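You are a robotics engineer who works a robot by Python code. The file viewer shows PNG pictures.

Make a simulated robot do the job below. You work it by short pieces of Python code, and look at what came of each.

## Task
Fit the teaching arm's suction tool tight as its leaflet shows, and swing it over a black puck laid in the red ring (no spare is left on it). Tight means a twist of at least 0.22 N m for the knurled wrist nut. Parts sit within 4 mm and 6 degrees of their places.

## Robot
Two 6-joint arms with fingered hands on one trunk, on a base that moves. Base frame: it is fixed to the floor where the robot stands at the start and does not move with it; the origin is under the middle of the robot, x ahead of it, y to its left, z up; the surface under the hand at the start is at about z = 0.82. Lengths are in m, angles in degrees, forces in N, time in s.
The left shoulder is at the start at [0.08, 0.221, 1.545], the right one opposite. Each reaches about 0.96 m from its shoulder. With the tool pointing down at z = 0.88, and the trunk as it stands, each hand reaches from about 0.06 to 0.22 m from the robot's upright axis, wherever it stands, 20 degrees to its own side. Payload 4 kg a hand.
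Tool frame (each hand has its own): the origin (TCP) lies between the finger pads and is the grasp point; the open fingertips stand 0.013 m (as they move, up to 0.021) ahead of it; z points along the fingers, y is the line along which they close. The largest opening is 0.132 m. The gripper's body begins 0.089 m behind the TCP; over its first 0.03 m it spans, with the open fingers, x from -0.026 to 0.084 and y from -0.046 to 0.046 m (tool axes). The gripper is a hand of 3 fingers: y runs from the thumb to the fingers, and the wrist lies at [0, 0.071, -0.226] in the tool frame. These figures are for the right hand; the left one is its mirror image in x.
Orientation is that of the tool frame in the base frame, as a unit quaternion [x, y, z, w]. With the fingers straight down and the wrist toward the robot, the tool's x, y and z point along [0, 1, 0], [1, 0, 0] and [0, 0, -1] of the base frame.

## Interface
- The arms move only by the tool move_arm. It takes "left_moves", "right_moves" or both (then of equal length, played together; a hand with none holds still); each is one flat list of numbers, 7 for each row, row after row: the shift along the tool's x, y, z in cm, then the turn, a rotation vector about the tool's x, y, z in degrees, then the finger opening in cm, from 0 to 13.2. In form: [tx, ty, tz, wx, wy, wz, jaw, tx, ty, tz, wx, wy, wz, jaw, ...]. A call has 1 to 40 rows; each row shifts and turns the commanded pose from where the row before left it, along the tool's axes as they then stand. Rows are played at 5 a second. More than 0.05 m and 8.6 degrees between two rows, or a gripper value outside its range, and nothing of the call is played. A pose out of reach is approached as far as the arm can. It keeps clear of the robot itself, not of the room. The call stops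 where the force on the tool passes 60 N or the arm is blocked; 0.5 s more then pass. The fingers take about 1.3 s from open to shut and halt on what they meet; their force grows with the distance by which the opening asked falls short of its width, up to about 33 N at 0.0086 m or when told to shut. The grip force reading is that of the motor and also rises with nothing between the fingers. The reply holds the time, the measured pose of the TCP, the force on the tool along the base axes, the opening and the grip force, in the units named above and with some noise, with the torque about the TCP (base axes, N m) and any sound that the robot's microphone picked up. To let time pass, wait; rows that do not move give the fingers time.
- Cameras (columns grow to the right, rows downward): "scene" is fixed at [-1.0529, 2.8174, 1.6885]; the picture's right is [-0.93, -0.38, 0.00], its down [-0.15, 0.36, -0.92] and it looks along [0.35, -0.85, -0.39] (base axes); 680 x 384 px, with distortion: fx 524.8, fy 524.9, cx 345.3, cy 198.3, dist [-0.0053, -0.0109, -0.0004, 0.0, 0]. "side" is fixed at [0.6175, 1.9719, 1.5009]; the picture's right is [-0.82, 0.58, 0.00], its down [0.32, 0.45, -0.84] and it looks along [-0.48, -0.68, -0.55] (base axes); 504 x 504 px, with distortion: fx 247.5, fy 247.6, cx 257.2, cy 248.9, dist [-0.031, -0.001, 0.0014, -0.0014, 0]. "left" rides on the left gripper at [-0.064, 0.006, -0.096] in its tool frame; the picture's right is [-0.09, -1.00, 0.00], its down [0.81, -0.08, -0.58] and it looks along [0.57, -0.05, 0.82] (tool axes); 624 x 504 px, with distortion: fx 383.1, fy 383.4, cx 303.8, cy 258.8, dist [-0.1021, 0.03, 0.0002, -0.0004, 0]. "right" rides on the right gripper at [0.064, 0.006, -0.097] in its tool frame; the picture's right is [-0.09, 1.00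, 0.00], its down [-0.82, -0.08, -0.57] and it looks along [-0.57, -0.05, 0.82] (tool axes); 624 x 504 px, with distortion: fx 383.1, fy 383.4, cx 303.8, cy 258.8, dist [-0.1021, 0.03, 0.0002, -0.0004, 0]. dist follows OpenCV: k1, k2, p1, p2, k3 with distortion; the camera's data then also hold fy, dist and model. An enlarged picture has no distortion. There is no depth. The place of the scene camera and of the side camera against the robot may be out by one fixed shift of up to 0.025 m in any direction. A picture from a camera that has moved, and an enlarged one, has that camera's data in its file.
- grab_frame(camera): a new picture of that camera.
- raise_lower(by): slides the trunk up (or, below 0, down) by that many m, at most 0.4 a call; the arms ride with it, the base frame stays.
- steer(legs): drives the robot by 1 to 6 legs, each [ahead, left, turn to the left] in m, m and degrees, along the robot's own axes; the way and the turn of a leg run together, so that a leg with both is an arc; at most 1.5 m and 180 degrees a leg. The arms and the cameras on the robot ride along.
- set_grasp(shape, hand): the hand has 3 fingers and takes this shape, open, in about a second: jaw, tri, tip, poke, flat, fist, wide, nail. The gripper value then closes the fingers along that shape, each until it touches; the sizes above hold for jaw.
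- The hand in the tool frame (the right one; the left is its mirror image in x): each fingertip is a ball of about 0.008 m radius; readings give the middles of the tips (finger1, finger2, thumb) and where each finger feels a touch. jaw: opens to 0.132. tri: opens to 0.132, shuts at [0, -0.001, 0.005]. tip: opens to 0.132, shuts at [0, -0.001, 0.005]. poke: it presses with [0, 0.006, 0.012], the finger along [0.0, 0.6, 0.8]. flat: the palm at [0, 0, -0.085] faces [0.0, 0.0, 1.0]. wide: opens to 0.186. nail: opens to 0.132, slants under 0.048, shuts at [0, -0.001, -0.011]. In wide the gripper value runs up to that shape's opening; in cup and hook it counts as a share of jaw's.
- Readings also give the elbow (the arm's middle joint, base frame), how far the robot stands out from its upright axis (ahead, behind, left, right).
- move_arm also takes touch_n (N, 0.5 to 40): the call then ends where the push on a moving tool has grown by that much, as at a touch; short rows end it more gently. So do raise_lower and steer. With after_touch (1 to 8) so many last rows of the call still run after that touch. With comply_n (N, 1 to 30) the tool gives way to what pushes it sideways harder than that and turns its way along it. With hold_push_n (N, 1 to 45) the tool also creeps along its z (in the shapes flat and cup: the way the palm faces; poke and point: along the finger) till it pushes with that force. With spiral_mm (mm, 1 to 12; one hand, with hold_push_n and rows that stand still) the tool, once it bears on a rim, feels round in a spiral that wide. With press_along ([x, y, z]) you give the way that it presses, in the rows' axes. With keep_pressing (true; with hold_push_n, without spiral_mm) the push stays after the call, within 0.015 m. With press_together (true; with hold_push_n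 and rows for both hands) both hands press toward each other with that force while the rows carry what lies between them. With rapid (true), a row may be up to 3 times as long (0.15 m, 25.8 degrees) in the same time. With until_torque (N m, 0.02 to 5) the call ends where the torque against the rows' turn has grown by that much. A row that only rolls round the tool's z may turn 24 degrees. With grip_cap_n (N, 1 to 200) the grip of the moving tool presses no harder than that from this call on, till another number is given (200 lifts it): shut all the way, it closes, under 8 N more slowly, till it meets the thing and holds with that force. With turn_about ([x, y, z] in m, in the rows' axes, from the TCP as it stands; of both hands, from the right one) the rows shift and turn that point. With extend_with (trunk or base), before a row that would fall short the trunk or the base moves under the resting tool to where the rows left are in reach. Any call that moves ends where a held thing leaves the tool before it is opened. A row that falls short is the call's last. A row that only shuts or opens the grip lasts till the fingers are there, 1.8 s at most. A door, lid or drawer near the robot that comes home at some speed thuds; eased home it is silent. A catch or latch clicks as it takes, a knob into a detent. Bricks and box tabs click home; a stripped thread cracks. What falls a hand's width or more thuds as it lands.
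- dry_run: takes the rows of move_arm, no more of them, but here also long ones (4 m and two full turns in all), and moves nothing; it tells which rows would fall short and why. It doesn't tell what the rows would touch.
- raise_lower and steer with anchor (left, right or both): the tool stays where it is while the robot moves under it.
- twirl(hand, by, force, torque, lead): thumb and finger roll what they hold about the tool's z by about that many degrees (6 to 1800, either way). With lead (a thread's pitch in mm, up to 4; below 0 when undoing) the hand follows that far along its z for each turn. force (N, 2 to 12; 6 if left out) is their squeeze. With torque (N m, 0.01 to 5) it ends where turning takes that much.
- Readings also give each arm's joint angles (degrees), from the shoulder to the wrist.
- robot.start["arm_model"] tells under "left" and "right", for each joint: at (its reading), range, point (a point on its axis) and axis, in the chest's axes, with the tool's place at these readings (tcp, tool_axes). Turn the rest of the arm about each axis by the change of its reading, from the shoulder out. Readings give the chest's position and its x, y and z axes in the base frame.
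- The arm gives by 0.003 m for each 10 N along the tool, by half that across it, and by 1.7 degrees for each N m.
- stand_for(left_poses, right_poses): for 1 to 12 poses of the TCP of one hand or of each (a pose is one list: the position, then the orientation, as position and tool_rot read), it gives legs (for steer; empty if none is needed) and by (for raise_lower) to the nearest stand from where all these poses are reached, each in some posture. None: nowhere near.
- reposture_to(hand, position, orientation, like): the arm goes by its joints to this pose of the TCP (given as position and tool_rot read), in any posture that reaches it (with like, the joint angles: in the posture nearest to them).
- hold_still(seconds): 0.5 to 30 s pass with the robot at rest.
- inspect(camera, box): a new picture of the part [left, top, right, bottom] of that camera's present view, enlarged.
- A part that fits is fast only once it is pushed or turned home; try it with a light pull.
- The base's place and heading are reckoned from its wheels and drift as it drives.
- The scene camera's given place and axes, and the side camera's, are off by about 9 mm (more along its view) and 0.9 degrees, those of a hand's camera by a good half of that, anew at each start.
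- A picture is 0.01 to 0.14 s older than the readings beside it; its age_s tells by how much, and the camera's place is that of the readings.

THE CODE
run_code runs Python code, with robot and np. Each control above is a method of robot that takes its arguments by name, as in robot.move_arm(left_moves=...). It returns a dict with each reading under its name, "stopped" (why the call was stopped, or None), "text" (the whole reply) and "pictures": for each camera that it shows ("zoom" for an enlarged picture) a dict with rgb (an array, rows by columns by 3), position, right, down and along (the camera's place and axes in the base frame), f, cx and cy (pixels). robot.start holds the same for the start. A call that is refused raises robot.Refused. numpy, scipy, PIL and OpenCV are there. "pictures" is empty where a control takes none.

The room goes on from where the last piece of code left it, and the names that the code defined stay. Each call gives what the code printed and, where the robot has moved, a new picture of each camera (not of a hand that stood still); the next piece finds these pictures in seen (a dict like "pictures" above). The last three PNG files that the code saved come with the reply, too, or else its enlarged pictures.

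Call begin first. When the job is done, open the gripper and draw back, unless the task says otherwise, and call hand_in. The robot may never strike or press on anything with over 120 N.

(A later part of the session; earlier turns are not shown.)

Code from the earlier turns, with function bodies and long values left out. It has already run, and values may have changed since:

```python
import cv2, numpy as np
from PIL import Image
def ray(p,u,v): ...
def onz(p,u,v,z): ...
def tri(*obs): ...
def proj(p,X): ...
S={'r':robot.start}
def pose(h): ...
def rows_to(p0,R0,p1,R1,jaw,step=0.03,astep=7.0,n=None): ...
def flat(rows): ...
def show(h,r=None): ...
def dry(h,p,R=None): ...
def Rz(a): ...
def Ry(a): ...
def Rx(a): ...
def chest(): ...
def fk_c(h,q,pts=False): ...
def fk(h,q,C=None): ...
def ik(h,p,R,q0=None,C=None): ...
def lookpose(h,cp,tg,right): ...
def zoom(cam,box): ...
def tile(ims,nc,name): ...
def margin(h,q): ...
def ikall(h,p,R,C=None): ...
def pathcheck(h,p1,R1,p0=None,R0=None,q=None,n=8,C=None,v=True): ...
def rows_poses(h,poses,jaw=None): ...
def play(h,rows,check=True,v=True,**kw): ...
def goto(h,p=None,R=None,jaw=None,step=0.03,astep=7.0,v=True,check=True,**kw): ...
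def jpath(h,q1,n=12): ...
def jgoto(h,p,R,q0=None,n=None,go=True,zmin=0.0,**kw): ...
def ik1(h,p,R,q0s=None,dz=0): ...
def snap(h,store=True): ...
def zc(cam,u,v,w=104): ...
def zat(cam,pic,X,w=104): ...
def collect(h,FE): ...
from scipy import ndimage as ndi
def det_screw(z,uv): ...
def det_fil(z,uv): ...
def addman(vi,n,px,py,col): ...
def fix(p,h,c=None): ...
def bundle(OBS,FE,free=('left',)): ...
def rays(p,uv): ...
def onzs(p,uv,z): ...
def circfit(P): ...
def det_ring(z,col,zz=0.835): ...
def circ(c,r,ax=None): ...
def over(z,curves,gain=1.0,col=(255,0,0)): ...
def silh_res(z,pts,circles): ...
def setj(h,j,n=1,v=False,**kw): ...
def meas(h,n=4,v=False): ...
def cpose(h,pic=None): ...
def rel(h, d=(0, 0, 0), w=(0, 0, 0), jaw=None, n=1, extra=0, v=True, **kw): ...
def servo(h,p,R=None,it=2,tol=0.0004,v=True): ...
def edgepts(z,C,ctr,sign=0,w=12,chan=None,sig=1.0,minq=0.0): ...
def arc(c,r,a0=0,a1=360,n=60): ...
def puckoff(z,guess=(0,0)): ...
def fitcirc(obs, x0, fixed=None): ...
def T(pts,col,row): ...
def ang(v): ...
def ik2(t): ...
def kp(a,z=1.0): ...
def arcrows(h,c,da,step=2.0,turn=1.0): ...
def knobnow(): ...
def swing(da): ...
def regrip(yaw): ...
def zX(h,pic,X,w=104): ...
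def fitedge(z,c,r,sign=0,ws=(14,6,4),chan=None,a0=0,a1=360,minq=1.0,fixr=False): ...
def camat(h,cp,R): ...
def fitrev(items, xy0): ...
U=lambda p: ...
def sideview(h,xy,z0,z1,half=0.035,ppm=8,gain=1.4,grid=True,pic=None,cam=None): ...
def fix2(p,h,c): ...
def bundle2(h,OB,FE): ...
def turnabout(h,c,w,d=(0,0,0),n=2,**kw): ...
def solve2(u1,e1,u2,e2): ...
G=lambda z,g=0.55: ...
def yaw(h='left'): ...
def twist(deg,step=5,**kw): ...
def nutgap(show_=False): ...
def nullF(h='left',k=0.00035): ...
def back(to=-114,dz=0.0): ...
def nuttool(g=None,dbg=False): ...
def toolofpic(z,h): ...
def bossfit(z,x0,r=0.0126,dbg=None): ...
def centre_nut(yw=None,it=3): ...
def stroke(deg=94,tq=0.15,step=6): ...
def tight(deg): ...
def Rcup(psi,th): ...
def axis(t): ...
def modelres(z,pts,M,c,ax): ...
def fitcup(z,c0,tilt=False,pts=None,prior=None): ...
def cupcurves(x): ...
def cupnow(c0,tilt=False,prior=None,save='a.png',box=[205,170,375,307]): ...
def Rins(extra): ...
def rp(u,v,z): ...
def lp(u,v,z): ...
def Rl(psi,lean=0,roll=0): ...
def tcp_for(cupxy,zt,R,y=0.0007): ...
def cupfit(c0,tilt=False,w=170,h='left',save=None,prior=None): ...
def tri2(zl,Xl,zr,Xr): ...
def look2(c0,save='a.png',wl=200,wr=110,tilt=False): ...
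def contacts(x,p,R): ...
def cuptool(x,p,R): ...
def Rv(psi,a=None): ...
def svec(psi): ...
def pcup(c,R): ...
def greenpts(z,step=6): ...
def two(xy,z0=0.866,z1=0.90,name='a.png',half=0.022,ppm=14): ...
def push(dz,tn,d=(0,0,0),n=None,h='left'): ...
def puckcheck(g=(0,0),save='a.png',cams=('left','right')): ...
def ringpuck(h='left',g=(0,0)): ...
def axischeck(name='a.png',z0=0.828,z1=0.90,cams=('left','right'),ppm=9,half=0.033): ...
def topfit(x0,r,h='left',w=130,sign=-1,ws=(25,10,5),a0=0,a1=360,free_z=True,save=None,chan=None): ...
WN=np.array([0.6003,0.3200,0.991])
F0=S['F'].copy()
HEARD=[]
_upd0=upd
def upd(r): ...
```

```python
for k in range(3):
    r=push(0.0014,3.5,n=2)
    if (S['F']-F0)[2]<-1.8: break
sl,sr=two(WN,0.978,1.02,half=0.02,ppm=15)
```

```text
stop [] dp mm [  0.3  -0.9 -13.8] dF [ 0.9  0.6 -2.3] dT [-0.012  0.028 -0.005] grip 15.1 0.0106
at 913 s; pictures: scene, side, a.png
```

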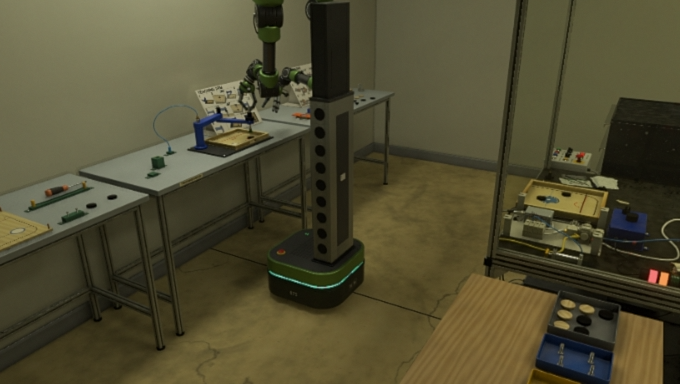

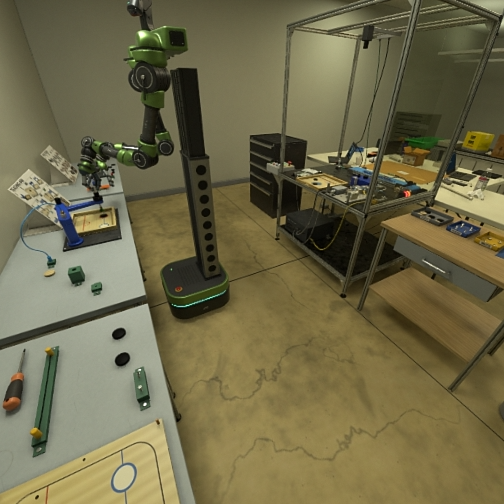

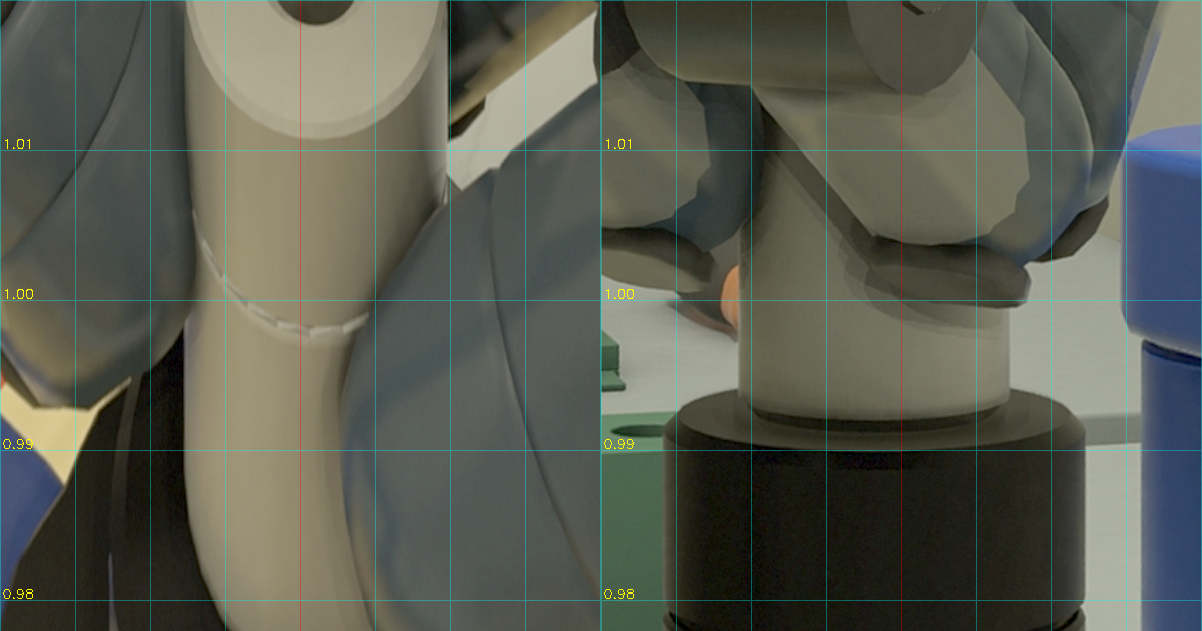

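```python
r=push(-0.0009,4,n=2)
r=setj('left',3.0,v=True)
r=rel('left',(0,0,0.055),n=6,touch_n=3); assert not r['stopped']
pic=robot.grab_frame(camera='right')['pictures']['right']
sr=sideview('right',WN[:2],0.98,1.04,half=0.025,ppm=10,gain=1.5); Image.fromarray(sr['im']).save('a.png')
r=goto('left',np.array([0.57,0.55,1.07]),Rl(-125),step=0.03,v=False); assert not r['stopped']
for R_,p_ in [(Rl(-100,30),(0.70,0.74,0.97)),(Rl(-110,30),(0.72,0.76,0.95)),(Rl(-120,30),(0.72,0.78,0.95))]:
    print(ik('left',np.array(p_),R_))
```

```text
free [] dp mm [  0.3  -0.9 -13.8] dF [ 1.4  1.4 -0.8] dT [-0.032 -0.002 -0.01 ] grip 11.3 0.0105
left 3.0 open 0.0308 grip 0.2 [[-0.0123, 0.0228, 0.0055], [0.012, 0.0217, 0.0056], [0.0005, -0.0241, 0.004]] F [0.0, -0.5, -0.1] {} None
left t 918.6 pos [0.6018, 0.3214, 1.0674] rot [0.887, -0.461, 0.0, -0.001] F [0.3, 0.3, 0.3] T [-0.04, 0.01, 0.01] open 0.031 grip 0.2 J [-43.8, 16.0, 0.0, 97.1, -41.5, -104.4, -108.7] stopped None
(array([ 14.8,  -5.9,   0. , 101.7, -34.1, -60.2, -89.8]), 0.0)
(array([  21.1,   -2.6,    0. ,   94.9,  -24.1,  -49.3, -105.1]), 0.0)
(array([  27.6,   -0.9,    0. ,   93.1,   -8.5,  -44.5, -126.7]), 0.0)
at 921 s; pictures: scene, left, side, a.png
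```

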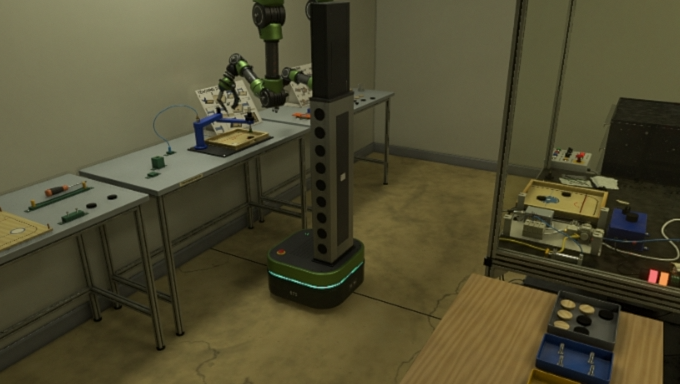

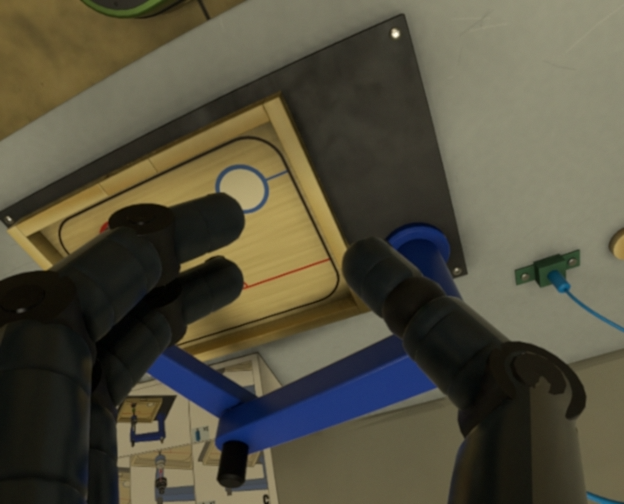

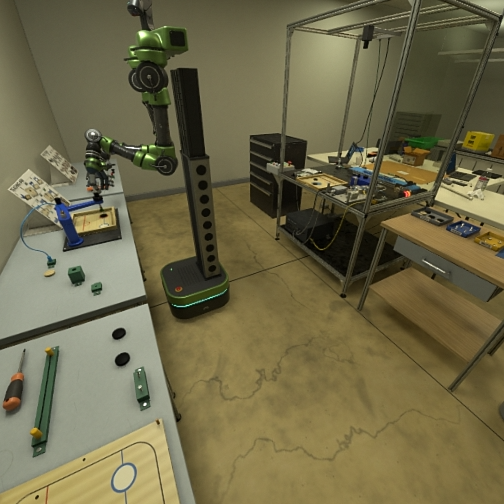

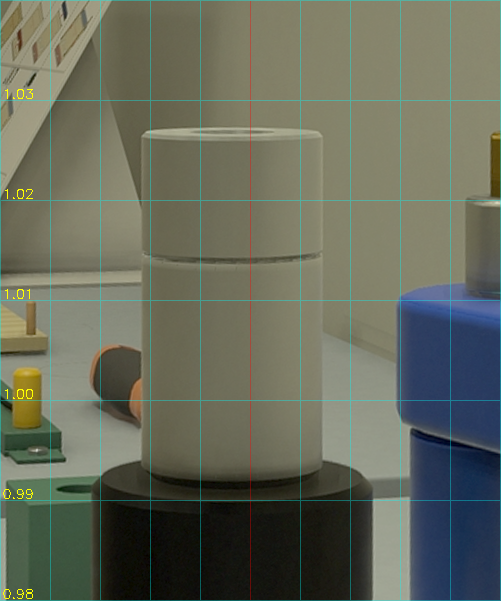

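```python
PL=np.array([0.868,0.705,0.85])
r=goto('left',np.array([0.62,0.72,1.02]),Rl(-100,35),step=0.03); assert not r['stopped']
v1=fix(robot.grab_frame(camera='left')['pictures']['left'],'left')
zp1=zX('left',v1,PL,104)
r=goto('left',np.array([0.68,0.80,0.96]),Rl(-118,35),step=0.03); assert not r['stopped']
v2=fix(robot.grab_frame(camera='left')['pictures']['left'],'left')
zp2=zX('left',v2,PL,104)
tile([over(v,[],1.4)[::-1,::-1] for v in (v1,v2)],2,'a.png')
tile([over(v,[],1.4)[::-1,::-1] for v in (zp1,zp2)],2,'b.png')
```

```text
left t 923.5 pos [0.6189, 0.7185, 1.0199] rot [0.95, -0.081, 0.301, 0.028] F [0.0, 0.6, -0.6] T [-0.01, -0.02, -0.01] open 0.031 grip 0.1 J [13.7, -21.6, 0.0, 121.6, -33.6, -60.3, -87.8] stopped None
left t 925.0 pos [0.6788, 0.8004, 0.9584] rot [0.926, -0.23, 0.291, 0.073] F [-0.4, -0.5, 0.4] T [0.03, -0.02, -0.01] open 0.031 grip 0.0 J [34.7, -7.7, 0.0, 99.9, 0.7, -41.1, -133.5] stopped None
at 925 s; pictures: scene, left, side, a.png, b.png
```

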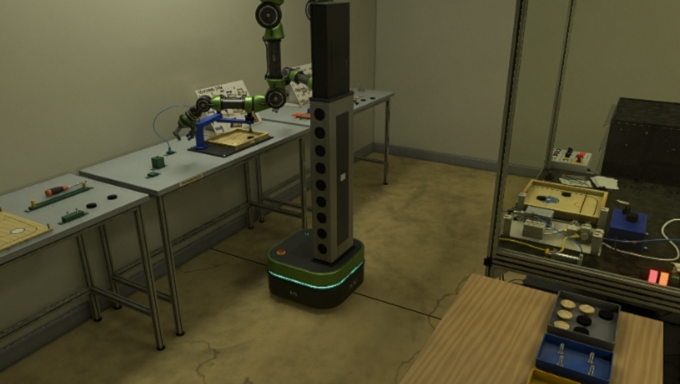

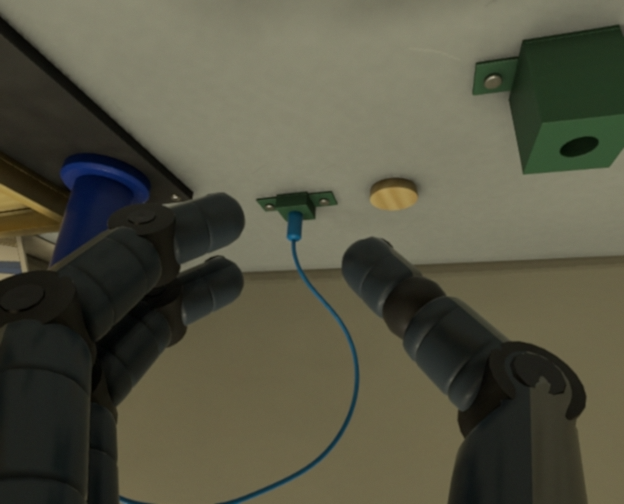

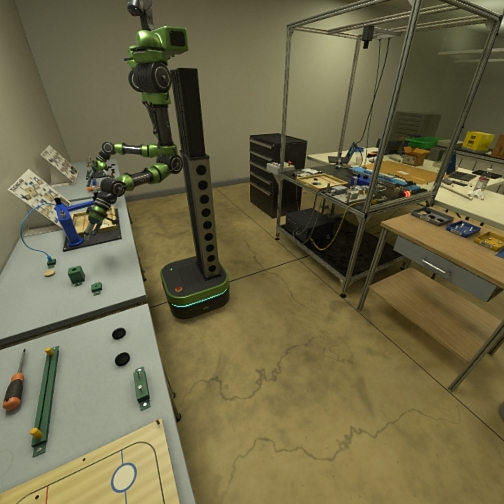

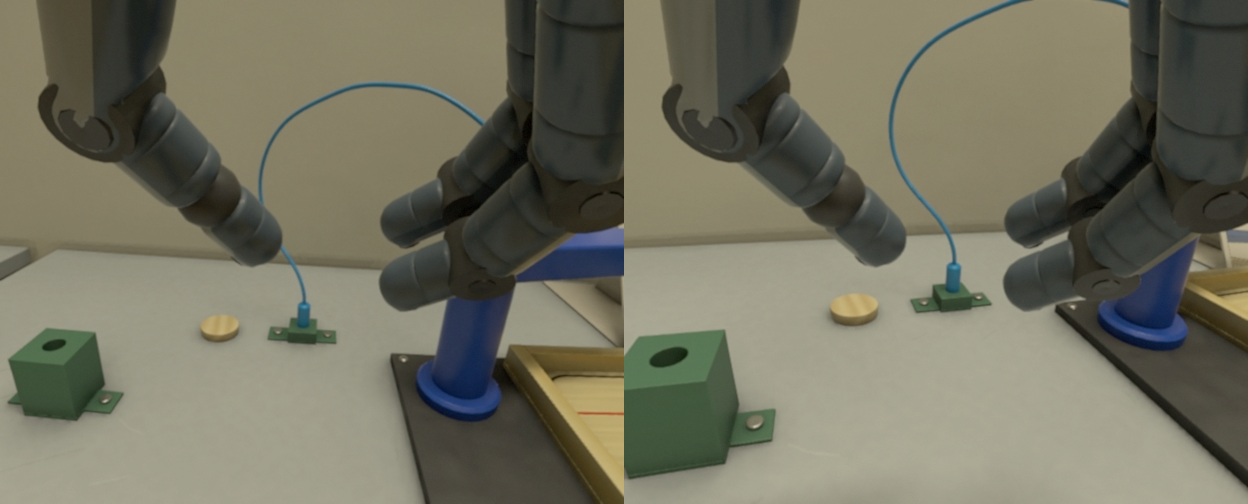

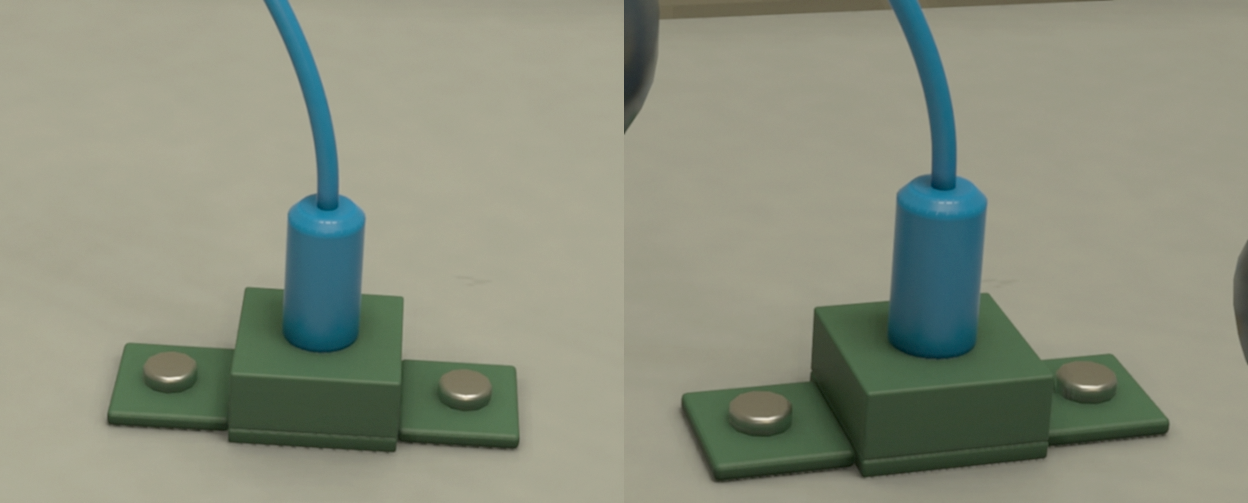

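```python
def un(u,v): return 623-u,503-v
def tri_uv(obs):
    A=np.zeros((3,3));b=np.zeros(3)
    for z,u,v in obs:
        o,d=ray(z,u,v); d=d/np.linalg.norm(d); M=np.eye(3)-np.outer(d,d); A+=M;b+=M@o
    X=np.linalg.solve(A,b); return X,[np.round(proj(z,X)[0]-[u,v],1) for z,u,v in obs]
top,e=tri_uv([(zp1,*un(328,205)),(zp2,*un(943-624,185))]); print('top',top,e)
bot,e=tri_uv([(zp1,*un(321,330)),(zp2,*un(933-624,336))]); print('bot',bot,e)
D=np.linalg.norm(zp2['position']-top); print('dia',91/zp2['f']*((top-zp2['position'])@zp2['along']))
for a,b in [((233,373),(865-624,392)),((402,381),(1050-624,378)),((245,289),(815-624,308)),((403,297),(990-624,295))]: print(tri_uv([(zp1,*un(*a)),(zp2,*un(*b))]))
def hosemask(v):
    im=v['rgb'].astype(float); return (im[...,2]>im[...,0]*1.25+5)&(im[...,1]>im[...,0]*1.1)&(im[...,2]>50)
m1=hosemask(v1);m2=hosemask(v2)
dt1=ndi.distance_transform_edt(~m1)
ys,xs=np.nonzero(m2); sel=np.random.RandomState(0).choice(len(xs),120,replace=False); out=[]
for u,v in zip(xs[sel],ys[sel]):
    o,d=ray(v2,u,v); d/=np.linalg.norm(d); ts=np.arange(0.15,0.6,0.001); X=o+ts[:,None]*d; uv=proj(v1,X)
    ok=(uv[:,0]>0)&(uv[:,0]<623)&(uv[:,1]>0)&(uv[:,1]<503)
    c=np.where(ok,dt1[np.clip(uv[:,1],0,503).astype(int),np.clip(uv[:,0],0,623).astype(int)],99)
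    hit=np.nonzero(c<0.5)[0]
    if len(hit) and hit.max()-hit.min()<25: out.append(X[int(hit.mean())])
out=np.array(out); out=out[np.argsort(out[:,2])]; print(out[::3].round(3))
```

```text
top [0.8715 0.7028 0.8582] [array([0.5, 3.4]), array([-1.2, -3.8])]
bot [0.871  0.7028 0.8329] [array([0.4, 3.4]), array([-1.1, -3.7])]
dia 0.013803474359487247
(array([0.86  , 0.7189, 0.8312]), [array([0.4, 4.4]), array([-1.4, -5. ])])
(array([0.8578, 0.6891, 0.8304]), [array([0.2, 1.9]), array([-0.6, -2.1])])
(array([0.8867, 0.7162, 0.832 ]), [array([0.5, 3.8]), array([-1.2, -4.3])])
(array([0.8838, 0.6867, 0.8319]), [array([0.3, 2.3]), array([-0.7, -2.5])])
[[0.874 0.701 0.83 ]
 [0.869 0.706 0.878]
 [0.882 0.711 0.889]
 [0.882 0.724 0.91 ]
 [0.908 0.747 1.007]
 [0.891 0.733 1.033]
 [0.889 0.729 1.038]]
at 925 s; pictures: none, as the robot has not moved
```

```python
PLG=np.array([0.8712,0.7028,0.8325])
for psi in(-120,-130,-140):
    Rq=Rl(psi,20); pq=tcp_for(PLG,0.8521,Rq,0.0022); print(psi,pq,ik('left',pq,Rq),'wrist',pq+Rq@np.array([0,0.071,-0.226]))
q=None
for p_,psi in [((0.83,0.74,0.92),-130),((0.76,0.79,1.0),-125),((0.62,0.76,1.05),-120),((0.55,0.58,1.08),-120),((0.56,0.40,1.085),-125),((0.6,0.32,1.075),-122),((0.6,0.32,1.075),-135),((0.6,0.32,1.045),-135)]:
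    q,e=ik('left',np.array(p_),Rl(psi,20),q); print(p_,psi,q,e)
```

```text
-120 [0.8708 0.7056 0.8521] (array([ 10.8,  38.7,   0. ,  19.4, -51.2, -29.2, -77.8]), 0.0) wrist [0.7684 0.6827 1.0645]
-130 [0.8713 0.7056 0.8521] (array([ 12.8,  38.5,   0. ,  19.6, -42.8, -21.8, -94.1]), 0.0) wrist [0.7665 0.7009 1.0645]
-140 [0.8718 0.7055 0.8521] (array([  14.7,   42.3,    0. ,   12.1,  -31.4,  -12.6, -112.9]), 0.107) wrist [0.7677 0.7191 1.0645]
(0.83, 0.74, 0.92) -130 [  17.3   19.7    0.    64.1  -17.3  -42.6 -125.3] 0.0
(0.76, 0.79, 1.0) -125 [  24.2    9.4    0.    91.8  -12.   -59.  -133.4] 0.0
(0.62, 0.76, 1.05) -120 [  25.2  -10.9    0.   122.7  -13.8  -70.1 -131.9] 0.0
(0.55, 0.58, 1.08) -120 [-15.1 -20.9   0.  135.9 -36.5 -89.1 -99.4] 0.0
(0.56, 0.4, 1.085) -125 [ -42.8   -3.2    0.   121.4  -45.1 -104.8  -86. ] 0.0
(0.6, 0.32, 1.075) -122 [ -46.2    9.7    0.   104.4  -46.  -106.   -78.8] 0.0
(0.6, 0.32, 1.075) -135 [-44.3   6.9   0.  108.  -42.  -97.1 -89.3] 0.0
(0.6, 0.32, 1.045) -135 [-44.3   5.6   0.  104.3 -41.7 -93.5 -86. ] 0.0
at 925 s; pictures: none, as the robot has not moved
```

```python
r=upd(robot.raise_lower(by=-0.05,anchor='both')); print(r['stopped'],r['left_position'],r['right_position'],r['chest position'] if 'chest position' in r else '',r['right_joint angles'])
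Rq=Rl(-130,20); pq=tcp_for(PLG,0.8521,Rq,0.0022); sq=svec(-130)
print(ik('left',pq,Rq))
setj('left',2.8)
r=goto('left',pq-0.09*sq+[0,0,0.05],Rq,step=0.025,touch_n=4); assert not r['stopped']
r=goto('left',pq-0.04*sq+[0,0,0.012],Rq,step=0.015,touch_n=3); assert not r['stopped']
sp=sideview('left',PLG[:2],0.82,0.875,half=0.028,ppm=11,gain=1.4); Image.fromarray(sp['im']).save('a.png'); print(sp['u'])
```

```text
None [0.679, 0.8008, 0.9587] [0.5617, 0.1656, 0.9867] [0.1384, 0.4305, 1.4968] [14.6, -16.7, 0.0, 122.5, 17.5, -60.6, -161.1]
(array([  12.8,   28.2,    0. ,   47.3,  -25.1,  -36.4, -114.1]), 0.0)
left t 933.7 pos [0.7994, 0.7642, 0.9023] rot [0.926, -0.337, 0.162, 0.058] F [-0.1, 0.4, 0.4] T [0.0, -0.03, 0.0] open 0.0278 grip 0.1 J [20.8, 13.7, 0.0, 78.3, -12.2, -49.4, -132.8] stopped None
left t 936.7 pos [0.8439, 0.7292, 0.8622] rot [0.925, -0.337, 0.162, 0.059] F [-0.4, -0.4, -0.1] T [0.0, -0.04, 0.0] open 0.0278 grip 0.1 J [15.9, 21.1, 0.0, 61.2, -19.3, -41.3, -122.4] stopped None
[-0.6441 -0.7649  0.    ]
at 937 s; pictures: scene, left, side, a.png
```

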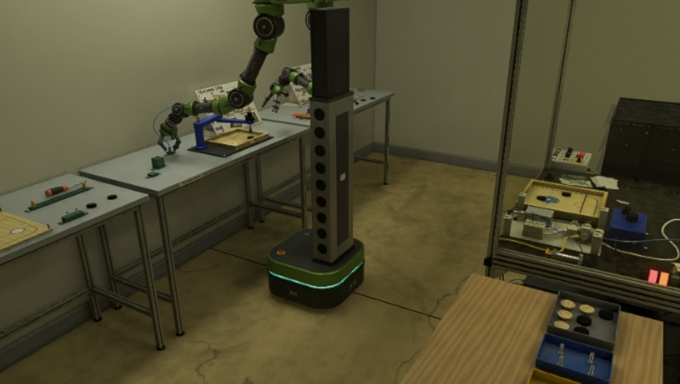

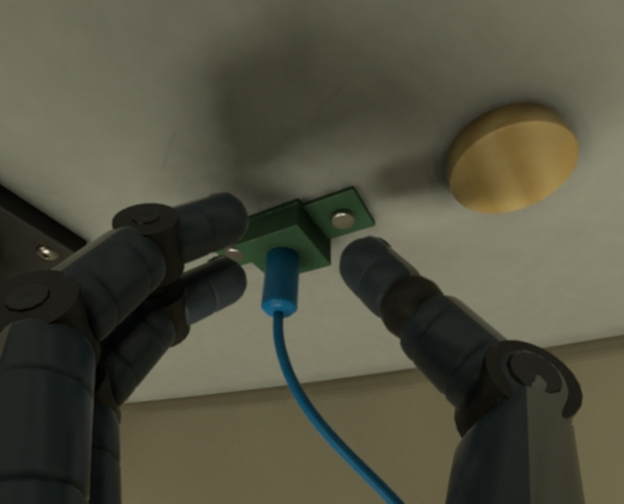

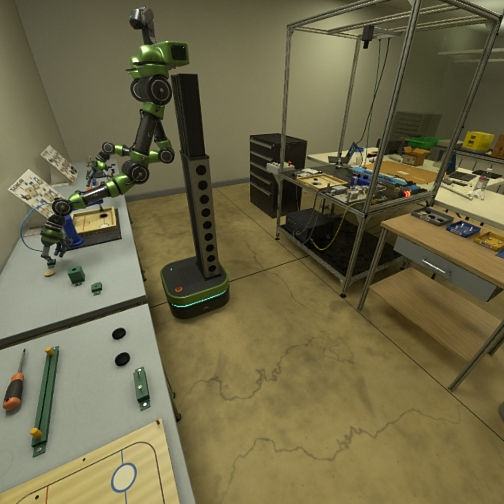

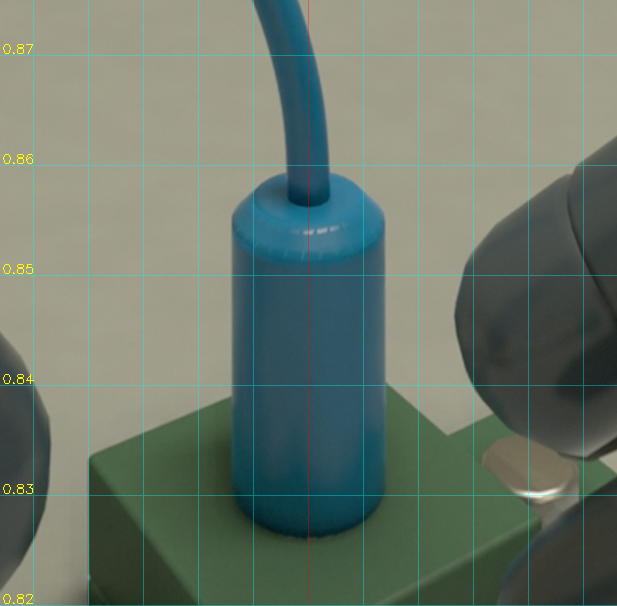

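```python
PLG[2]=0.831; pq=tcp_for(PLG,0.8506,Rq,0.0022)
pc,_=cpose('left')
r=rel('left',pq+[0,0,0.005]-pc,n=8,extra=2,touch_n=3); assert not r['stopped']
sp=sideview('left',PLG[:2],0.82,0.875,half=0.028,ppm=11,gain=1.4); Image.fromarray(sp['im']).save('a.png'); print(sp['u'])
p,R=cpose('left')
def tipsrel(c):
    p,R=cpose('left'); s=np.r_[R[:2,0],0];s/=np.linalg.norm(s); y=np.array([s[1],-s[0],0])
    for nm,t in zip(('f1','f2','th'),np.array(S['r']['left_fingertips'])):
        d=p+R@t-c; print(nm,'s,y,h',np.round([d@s*1000,d@y*1000,d[2]*1000],1))
tipsrel(PLG)
```

```text
left t 938.9 pos [0.872, 0.7054, 0.857] rot [0.926, -0.335, 0.164, 0.059] F [0.7, -0.4, -0.6] T [-0.01, 0.02, 0.01] open 0.0278 grip 0.1 J [12.7, 26.6, 0.0, 51.5, -24.1, -38.6, -115.5] stopped None
[-0.6289 -0.7775  0.    ]
f1 s,y,h [-11.   21.6  16.9]
f2 s,y,h [12.4 20.8 25.4]
th s,y,h [  0.9 -25.6  22.3]
at 939 s; pictures: scene, left, side, a.png
```

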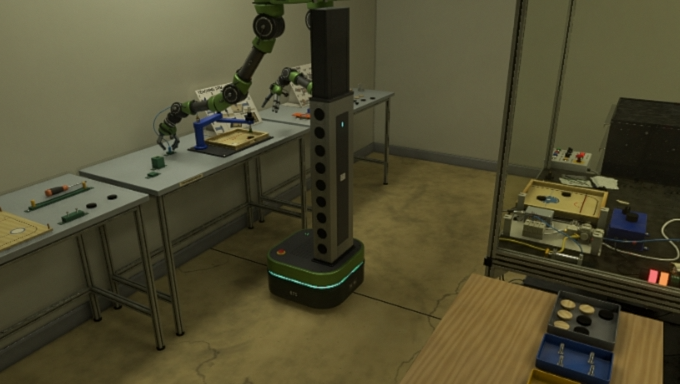

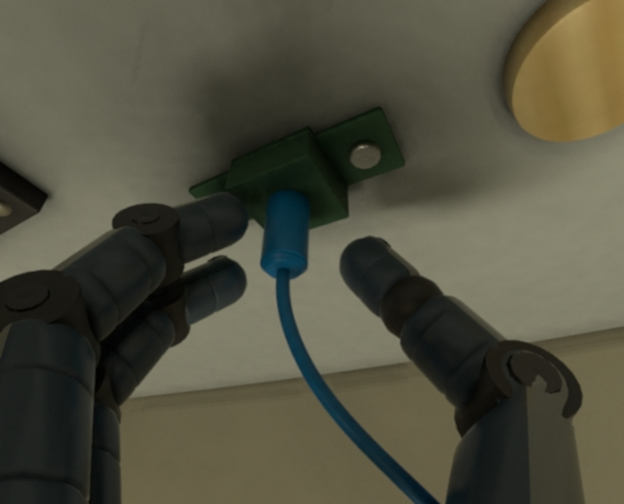

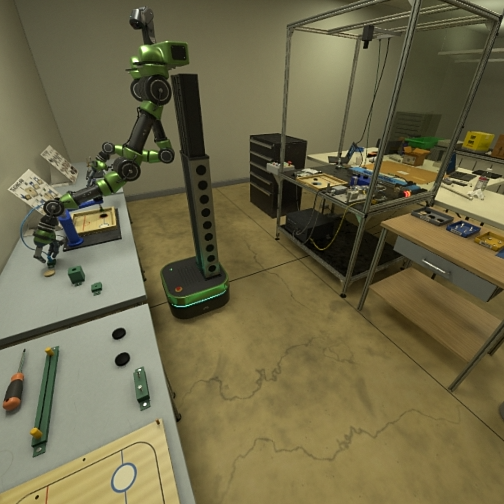

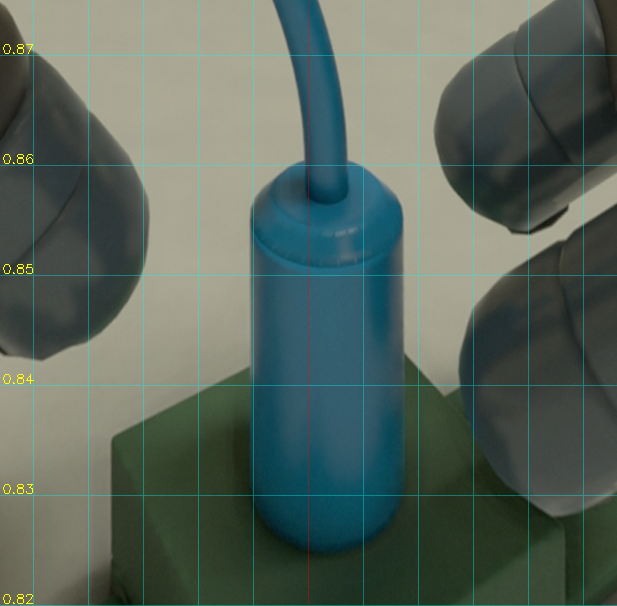

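```python
PLG=PLG+0.0017*sp['u']
r=rel('left',0.0017*sp['u']-0.0005*sq+np.array([0,0,-0.0055]),n=5,extra=2,touch_n=3)
tipsrel(PLG); print(r.get('left_touch'))
r=setj('left',1.4,v=True,grip_cap_n=5)
sp=sideview('left',PLG[:2],0.82,0.875,half=0.028,ppm=11,gain=1.4); Image.fromarray(sp['im']).save('a.png'); tipsrel(PLG)
```

```text
left t 940.6 pos [0.8697, 0.7048, 0.8513] rot [0.926, -0.335, 0.164, 0.059] F [-0.7, 0.2, 2.7] T [-0.03, 0.05, -0.01] open 0.028 grip 0.1 J [12.7, 26.7, 0.0, 50.4, -24.6, -37.7, -114.8] stopped None
f1 s,y,h [-11.7  18.2  11.2]
f2 s,y,h [11.2 19.7 20.6]
th s,y,h [ -0.3 -26.7  17.5]
[[-0.0122, 0.0191, 0.0145], None, None]
left 1.4 open 0.0152 grip 0.1 [[-0.0116, 0.0163, 0.0043], [0.0119, 0.0132, 0.0047], [-0.0006, -0.0121, 0.0023]] F [-0.7, -0.4, 3.1] {'left_touch': [[-0.0159, 0.0153, 0.0129], None, [-0.0021, -0.004, 0.003]]} None
f1 s,y,h [-11.9  16.1  13.3]
f2 s,y,h [10.3 13.  20.9]
th s,y,h [ -2.2 -12.3  18.9]
at 942 s; pictures: scene, left, side, a.png
```

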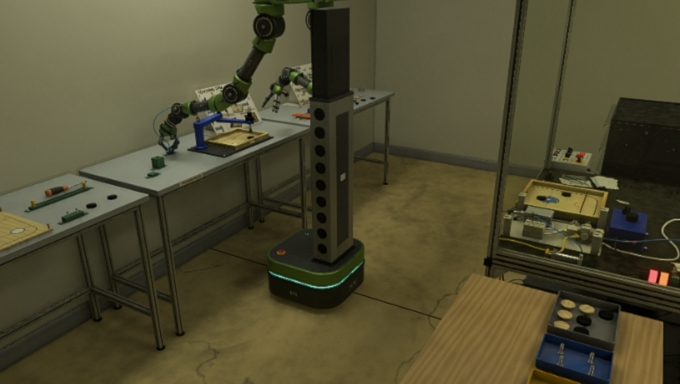

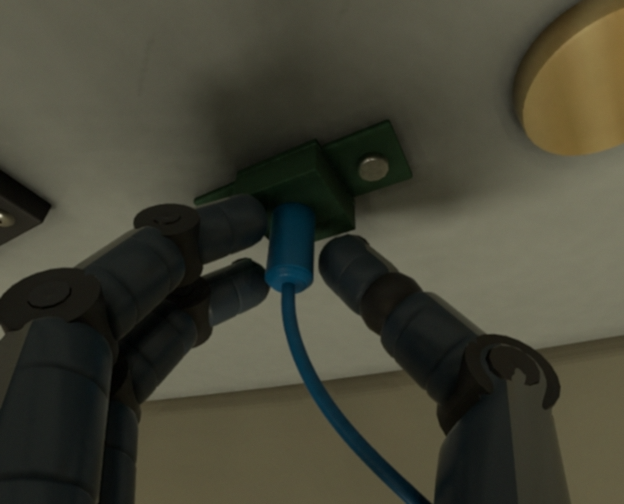

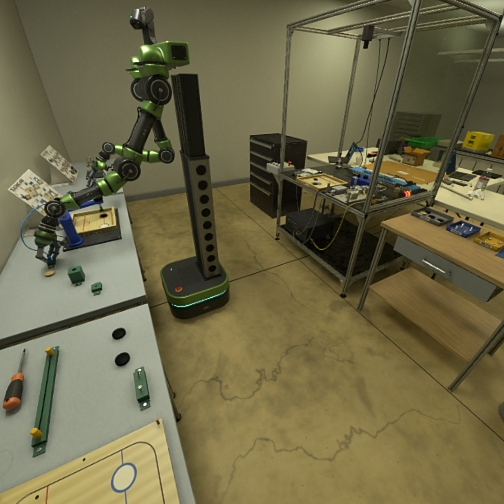

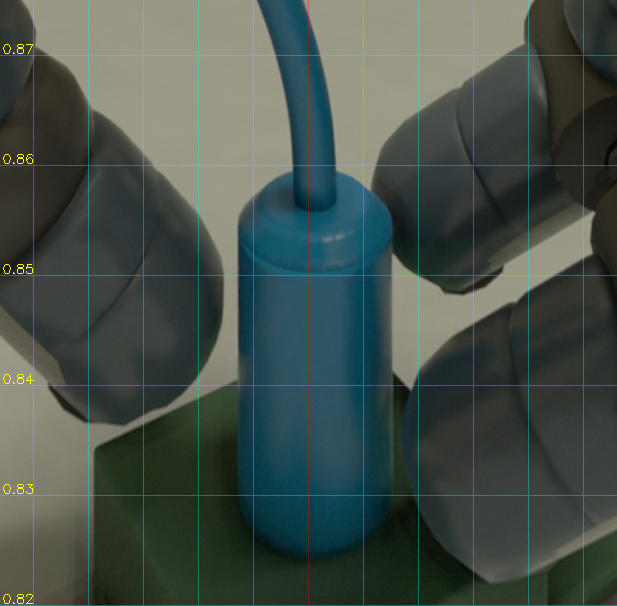

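```python
r=rel('left',(0,0,0.001),n=1,extra=3)
meas('left',2); print(S['F'],S['tips'],S['r'].get('left_touch')); tipsrel(PLG)
sp=sideview('left',PLG[:2],0.82,0.875,half=0.028,ppm=11,gain=1.4); Image.fromarray(sp['im']).save('a.png')
```

```text
left t 943.3 pos [0.868, 0.7034, 0.8543] rot [0.926, -0.337, 0.161, 0.059] F [-2.4, -1.2, 3.7] T [-0.05, 0.13, 0.0] open 0.0136 grip 0.0 J [12.6, 26.6, 0.0, 50.8, -24.2, -38.3, -115.2] stopped None
[0.2  0.05 1.8 ] [[-0.0121  0.0134  0.0047]
 [ 0.0118  0.0148  0.0054]
 [ 0.0001 -0.0152  0.0042]] [[-0.0152, 0.0116, 0.0141], None, None]
f1 s,y,h [-11.6  13.   12. ]
f2 s,y,h [11.1 13.9 20.1]
th s,y,h [ -0.4 -16.1  17.3]
at 946 s; pictures: scene, side, a.png
```

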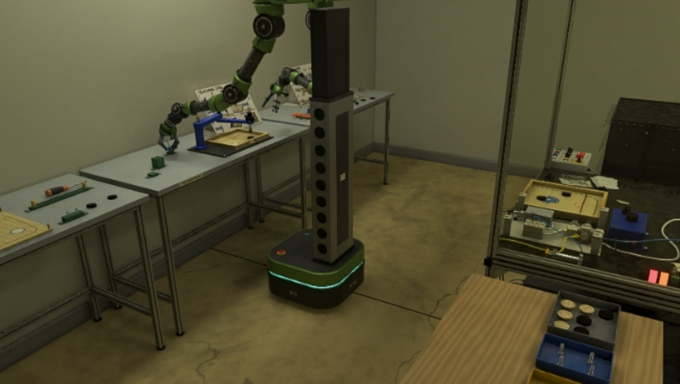

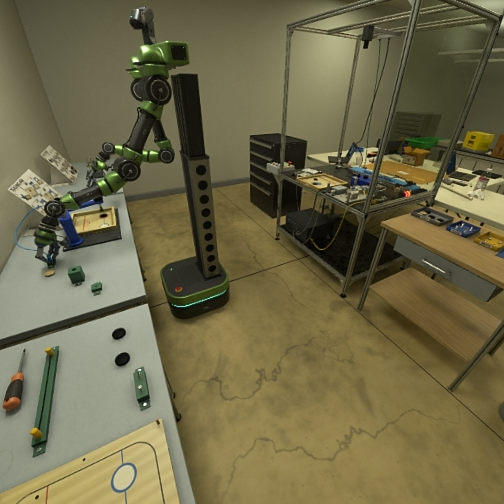

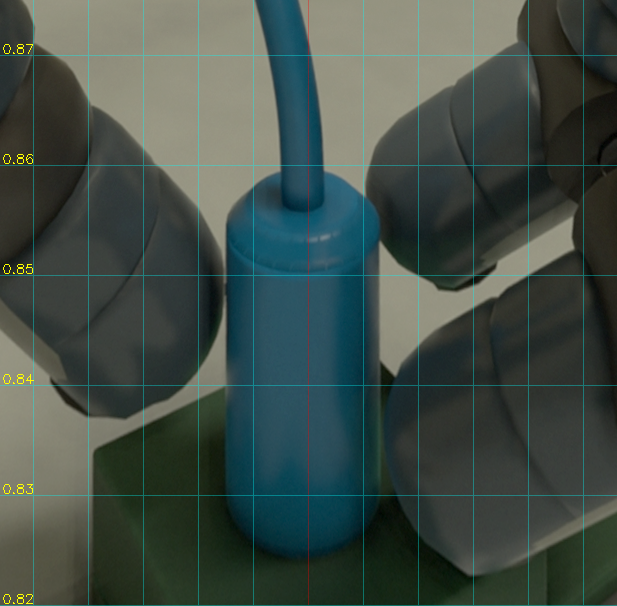

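```python
a=zoom('scene',[130,80,260,175]); b=zoom('side',[0,170,130,300])
c=robot.grab_frame(camera='left')['pictures']['left']; d_=robot.grab_frame(camera='right')['pictures']['right']
tile([over(a,[],1.5),over(b,[],1.5),over(c,[],1.5)[::-1,::-1],over(d_,[],1.5)[::-1,::-1]],2,'a.png')
```

```text
at 946 s; pictures: a.png
```

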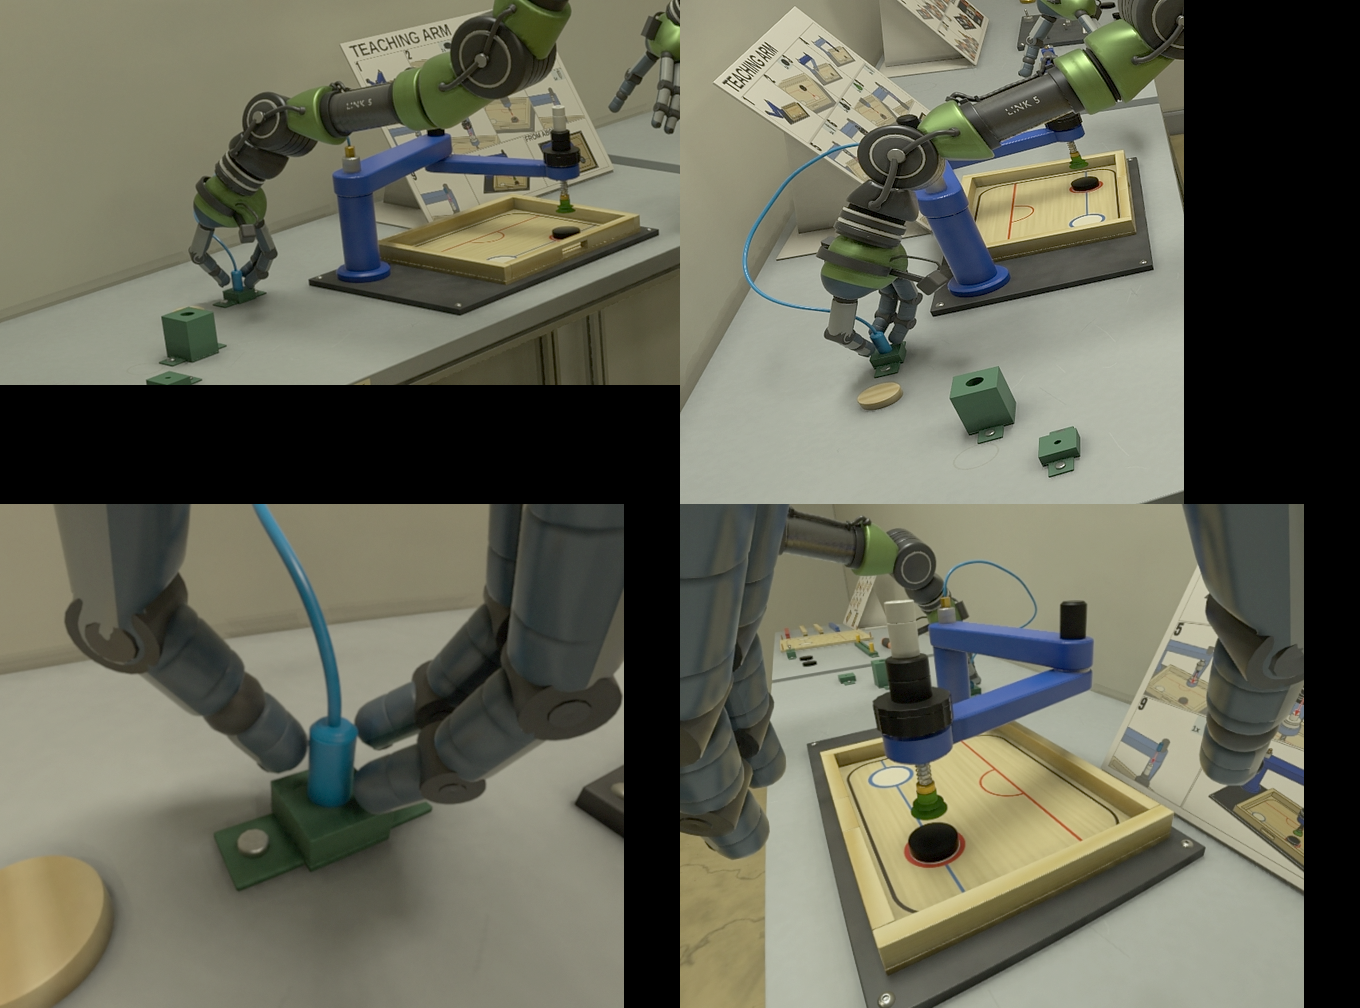

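```python
r=rel('left',-0.0015*sp['u']+np.array([0,0,0.001]),n=2,extra=3)
meas('left',2); print(S['F'],S['r'].get('left_touch')); tipsrel(PLG)
r=setj('left',0.5,n=2,v=True,grip_cap_n=6)
meas('left',2); print(S['F'],S['T'],S['r'].get('left_touch')); tipsrel(PLG)
sp=sideview('left',PLG[:2],0.82,0.875,half=0.028,ppm=11,gain=1.4); Image.fromarray(sp['im']).save('a.png')
```

```text
left t 946.8 pos [0.8712, 0.7052, 0.8541] rot [0.926, -0.336, 0.163, 0.059] F [0.8, -0.2, 0.7] T [-0.04, 0.04, 0.0] open 0.0146 grip 0.0 J [12.8, 26.7, 0.0, 50.8, -24.3, -38.1, -115.2] stopped None
[-0.25  0.2   0.7 ] None
f1 s,y,h [-11.1  11.8  14.5]
f2 s,y,h [10.9 12.  21.2]
th s,y,h [ -0.5 -18.   18.4]
left 0.5 open 0.0104 grip 3.4 [[-0.0113, 0.0126, 0.0048], [0.0123, 0.012, 0.0044], [0.0003, -0.0128, 0.0043]] F [0.4, -0.7, 0.4] {'left_touch': [[-0.0084, 0.0075, 0.006], None, [-0.0009, -0.0057, 0.0032]]} None
[-0.8  -0.6  -0.35] [ 0.    0.01 -0.02] [[-0.0079, 0.008, 0.0067], None, [-0.0009, -0.0048, 0.003]]
f1 s,y,h [-11.1  10.   13.9]
f2 s,y,h [11.7  9.1 22.2]
th s,y,h [ -1.6 -14.3  18.5]
at 950 s; pictures: scene, left, side, a.png
```

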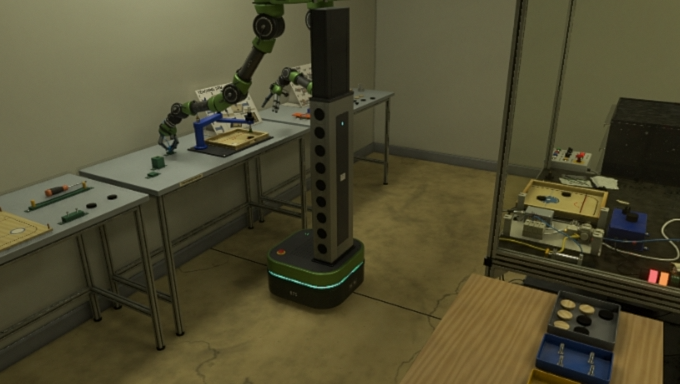

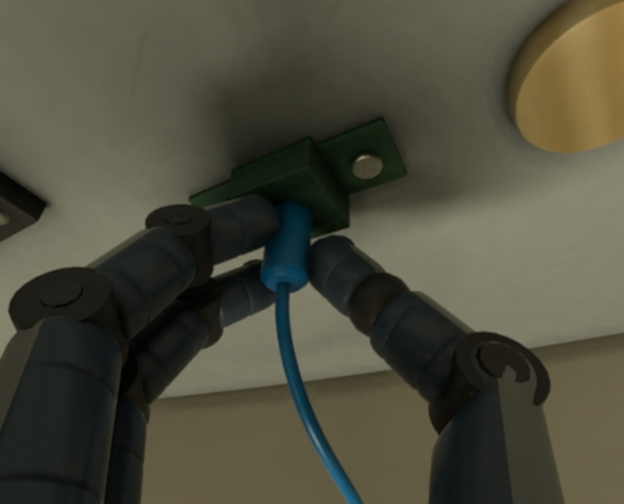

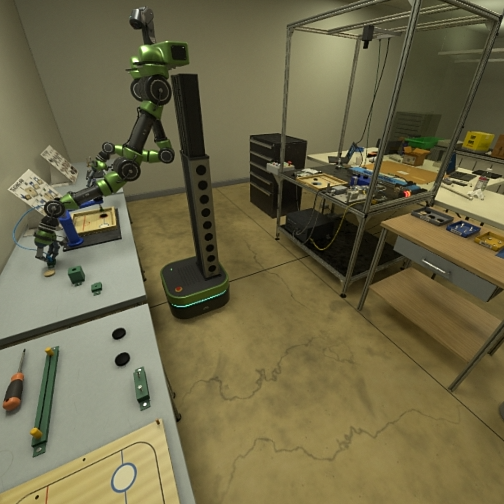

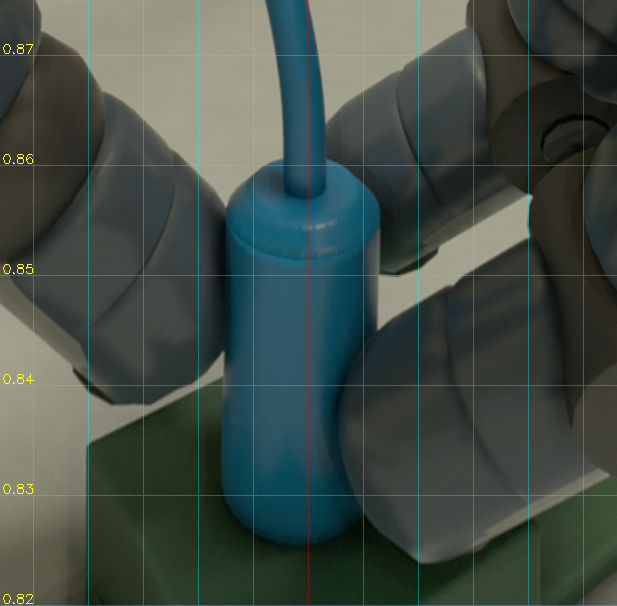

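```python
r=setj('left',1.6,v=True)
PLG=PLG-0.003*sq+[0,0,0.0023]-0.0007*sp['u']
r=rel('left',-0.0028*sq,n=2,extra=3); tipsrel(PLG)
r=setj('left',0.4,n=2,v=True,grip_cap_n=6)
meas('left',2); print(S['F'],S['T'],S['r'].get('left_touch')); tipsrel(PLG)
sp=sideview('left',PLG[:2],0.82,0.875,half=0.028,ppm=11,gain=1.4); Image.fromarray(sp['im']).save('a.png')
```

```text
left 1.6 open 0.0158 grip 0.1 [[-0.0119, 0.0164, 0.0055], [0.0118, 0.015, 0.0055], [0.0007, -0.0156, 0.0035]] F [0.0, 0.0, 0.3] {} None
left t 952.5 pos [0.87, 0.708, 0.8538] rot [0.926, -0.336, 0.163, 0.059] F [0.6, 0.3, -0.1] T [0.05, 0.01, -0.01] open 0.0162 grip 0.0 J [12.9, 26.3, 0.0, 51.3, -24.1, -38.1, -115.5] stopped None
f1 s,y,h [-10.8  15.   10.9]
f2 s,y,h [10.9 14.7 20.1]
th s,y,h [ -0.5 -18.2  16.6]
left 0.4 open 0.0077 grip 5.1 [[-0.012, 0.0115, 0.005], [0.0121, 0.0099, 0.0039], [0.0004, -0.012, 0.0041]] F [0.1, 0.5, -0.4] {'left_touch': [[-0.0066, 0.0071, 0.0059], [0.0057, 0.0063, 0.0023], [-0.0018, -0.0042, 0.0034]]} None
[-0.35  0.45 -0.6 ] [-0.01   0.02   0.015] [[-0.0066, 0.0074, 0.0059], [0.0059, 0.0066, 0.002], [-0.0014, -0.0048, 0.0028]]
f1 s,y,h [-11.   10.2  11.3]
f2 s,y,h [11.1  8.  20.9]
th s,y,h [ -0.1 -13.1  17.2]
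at 955 s; pictures: scene, side, a.png
```

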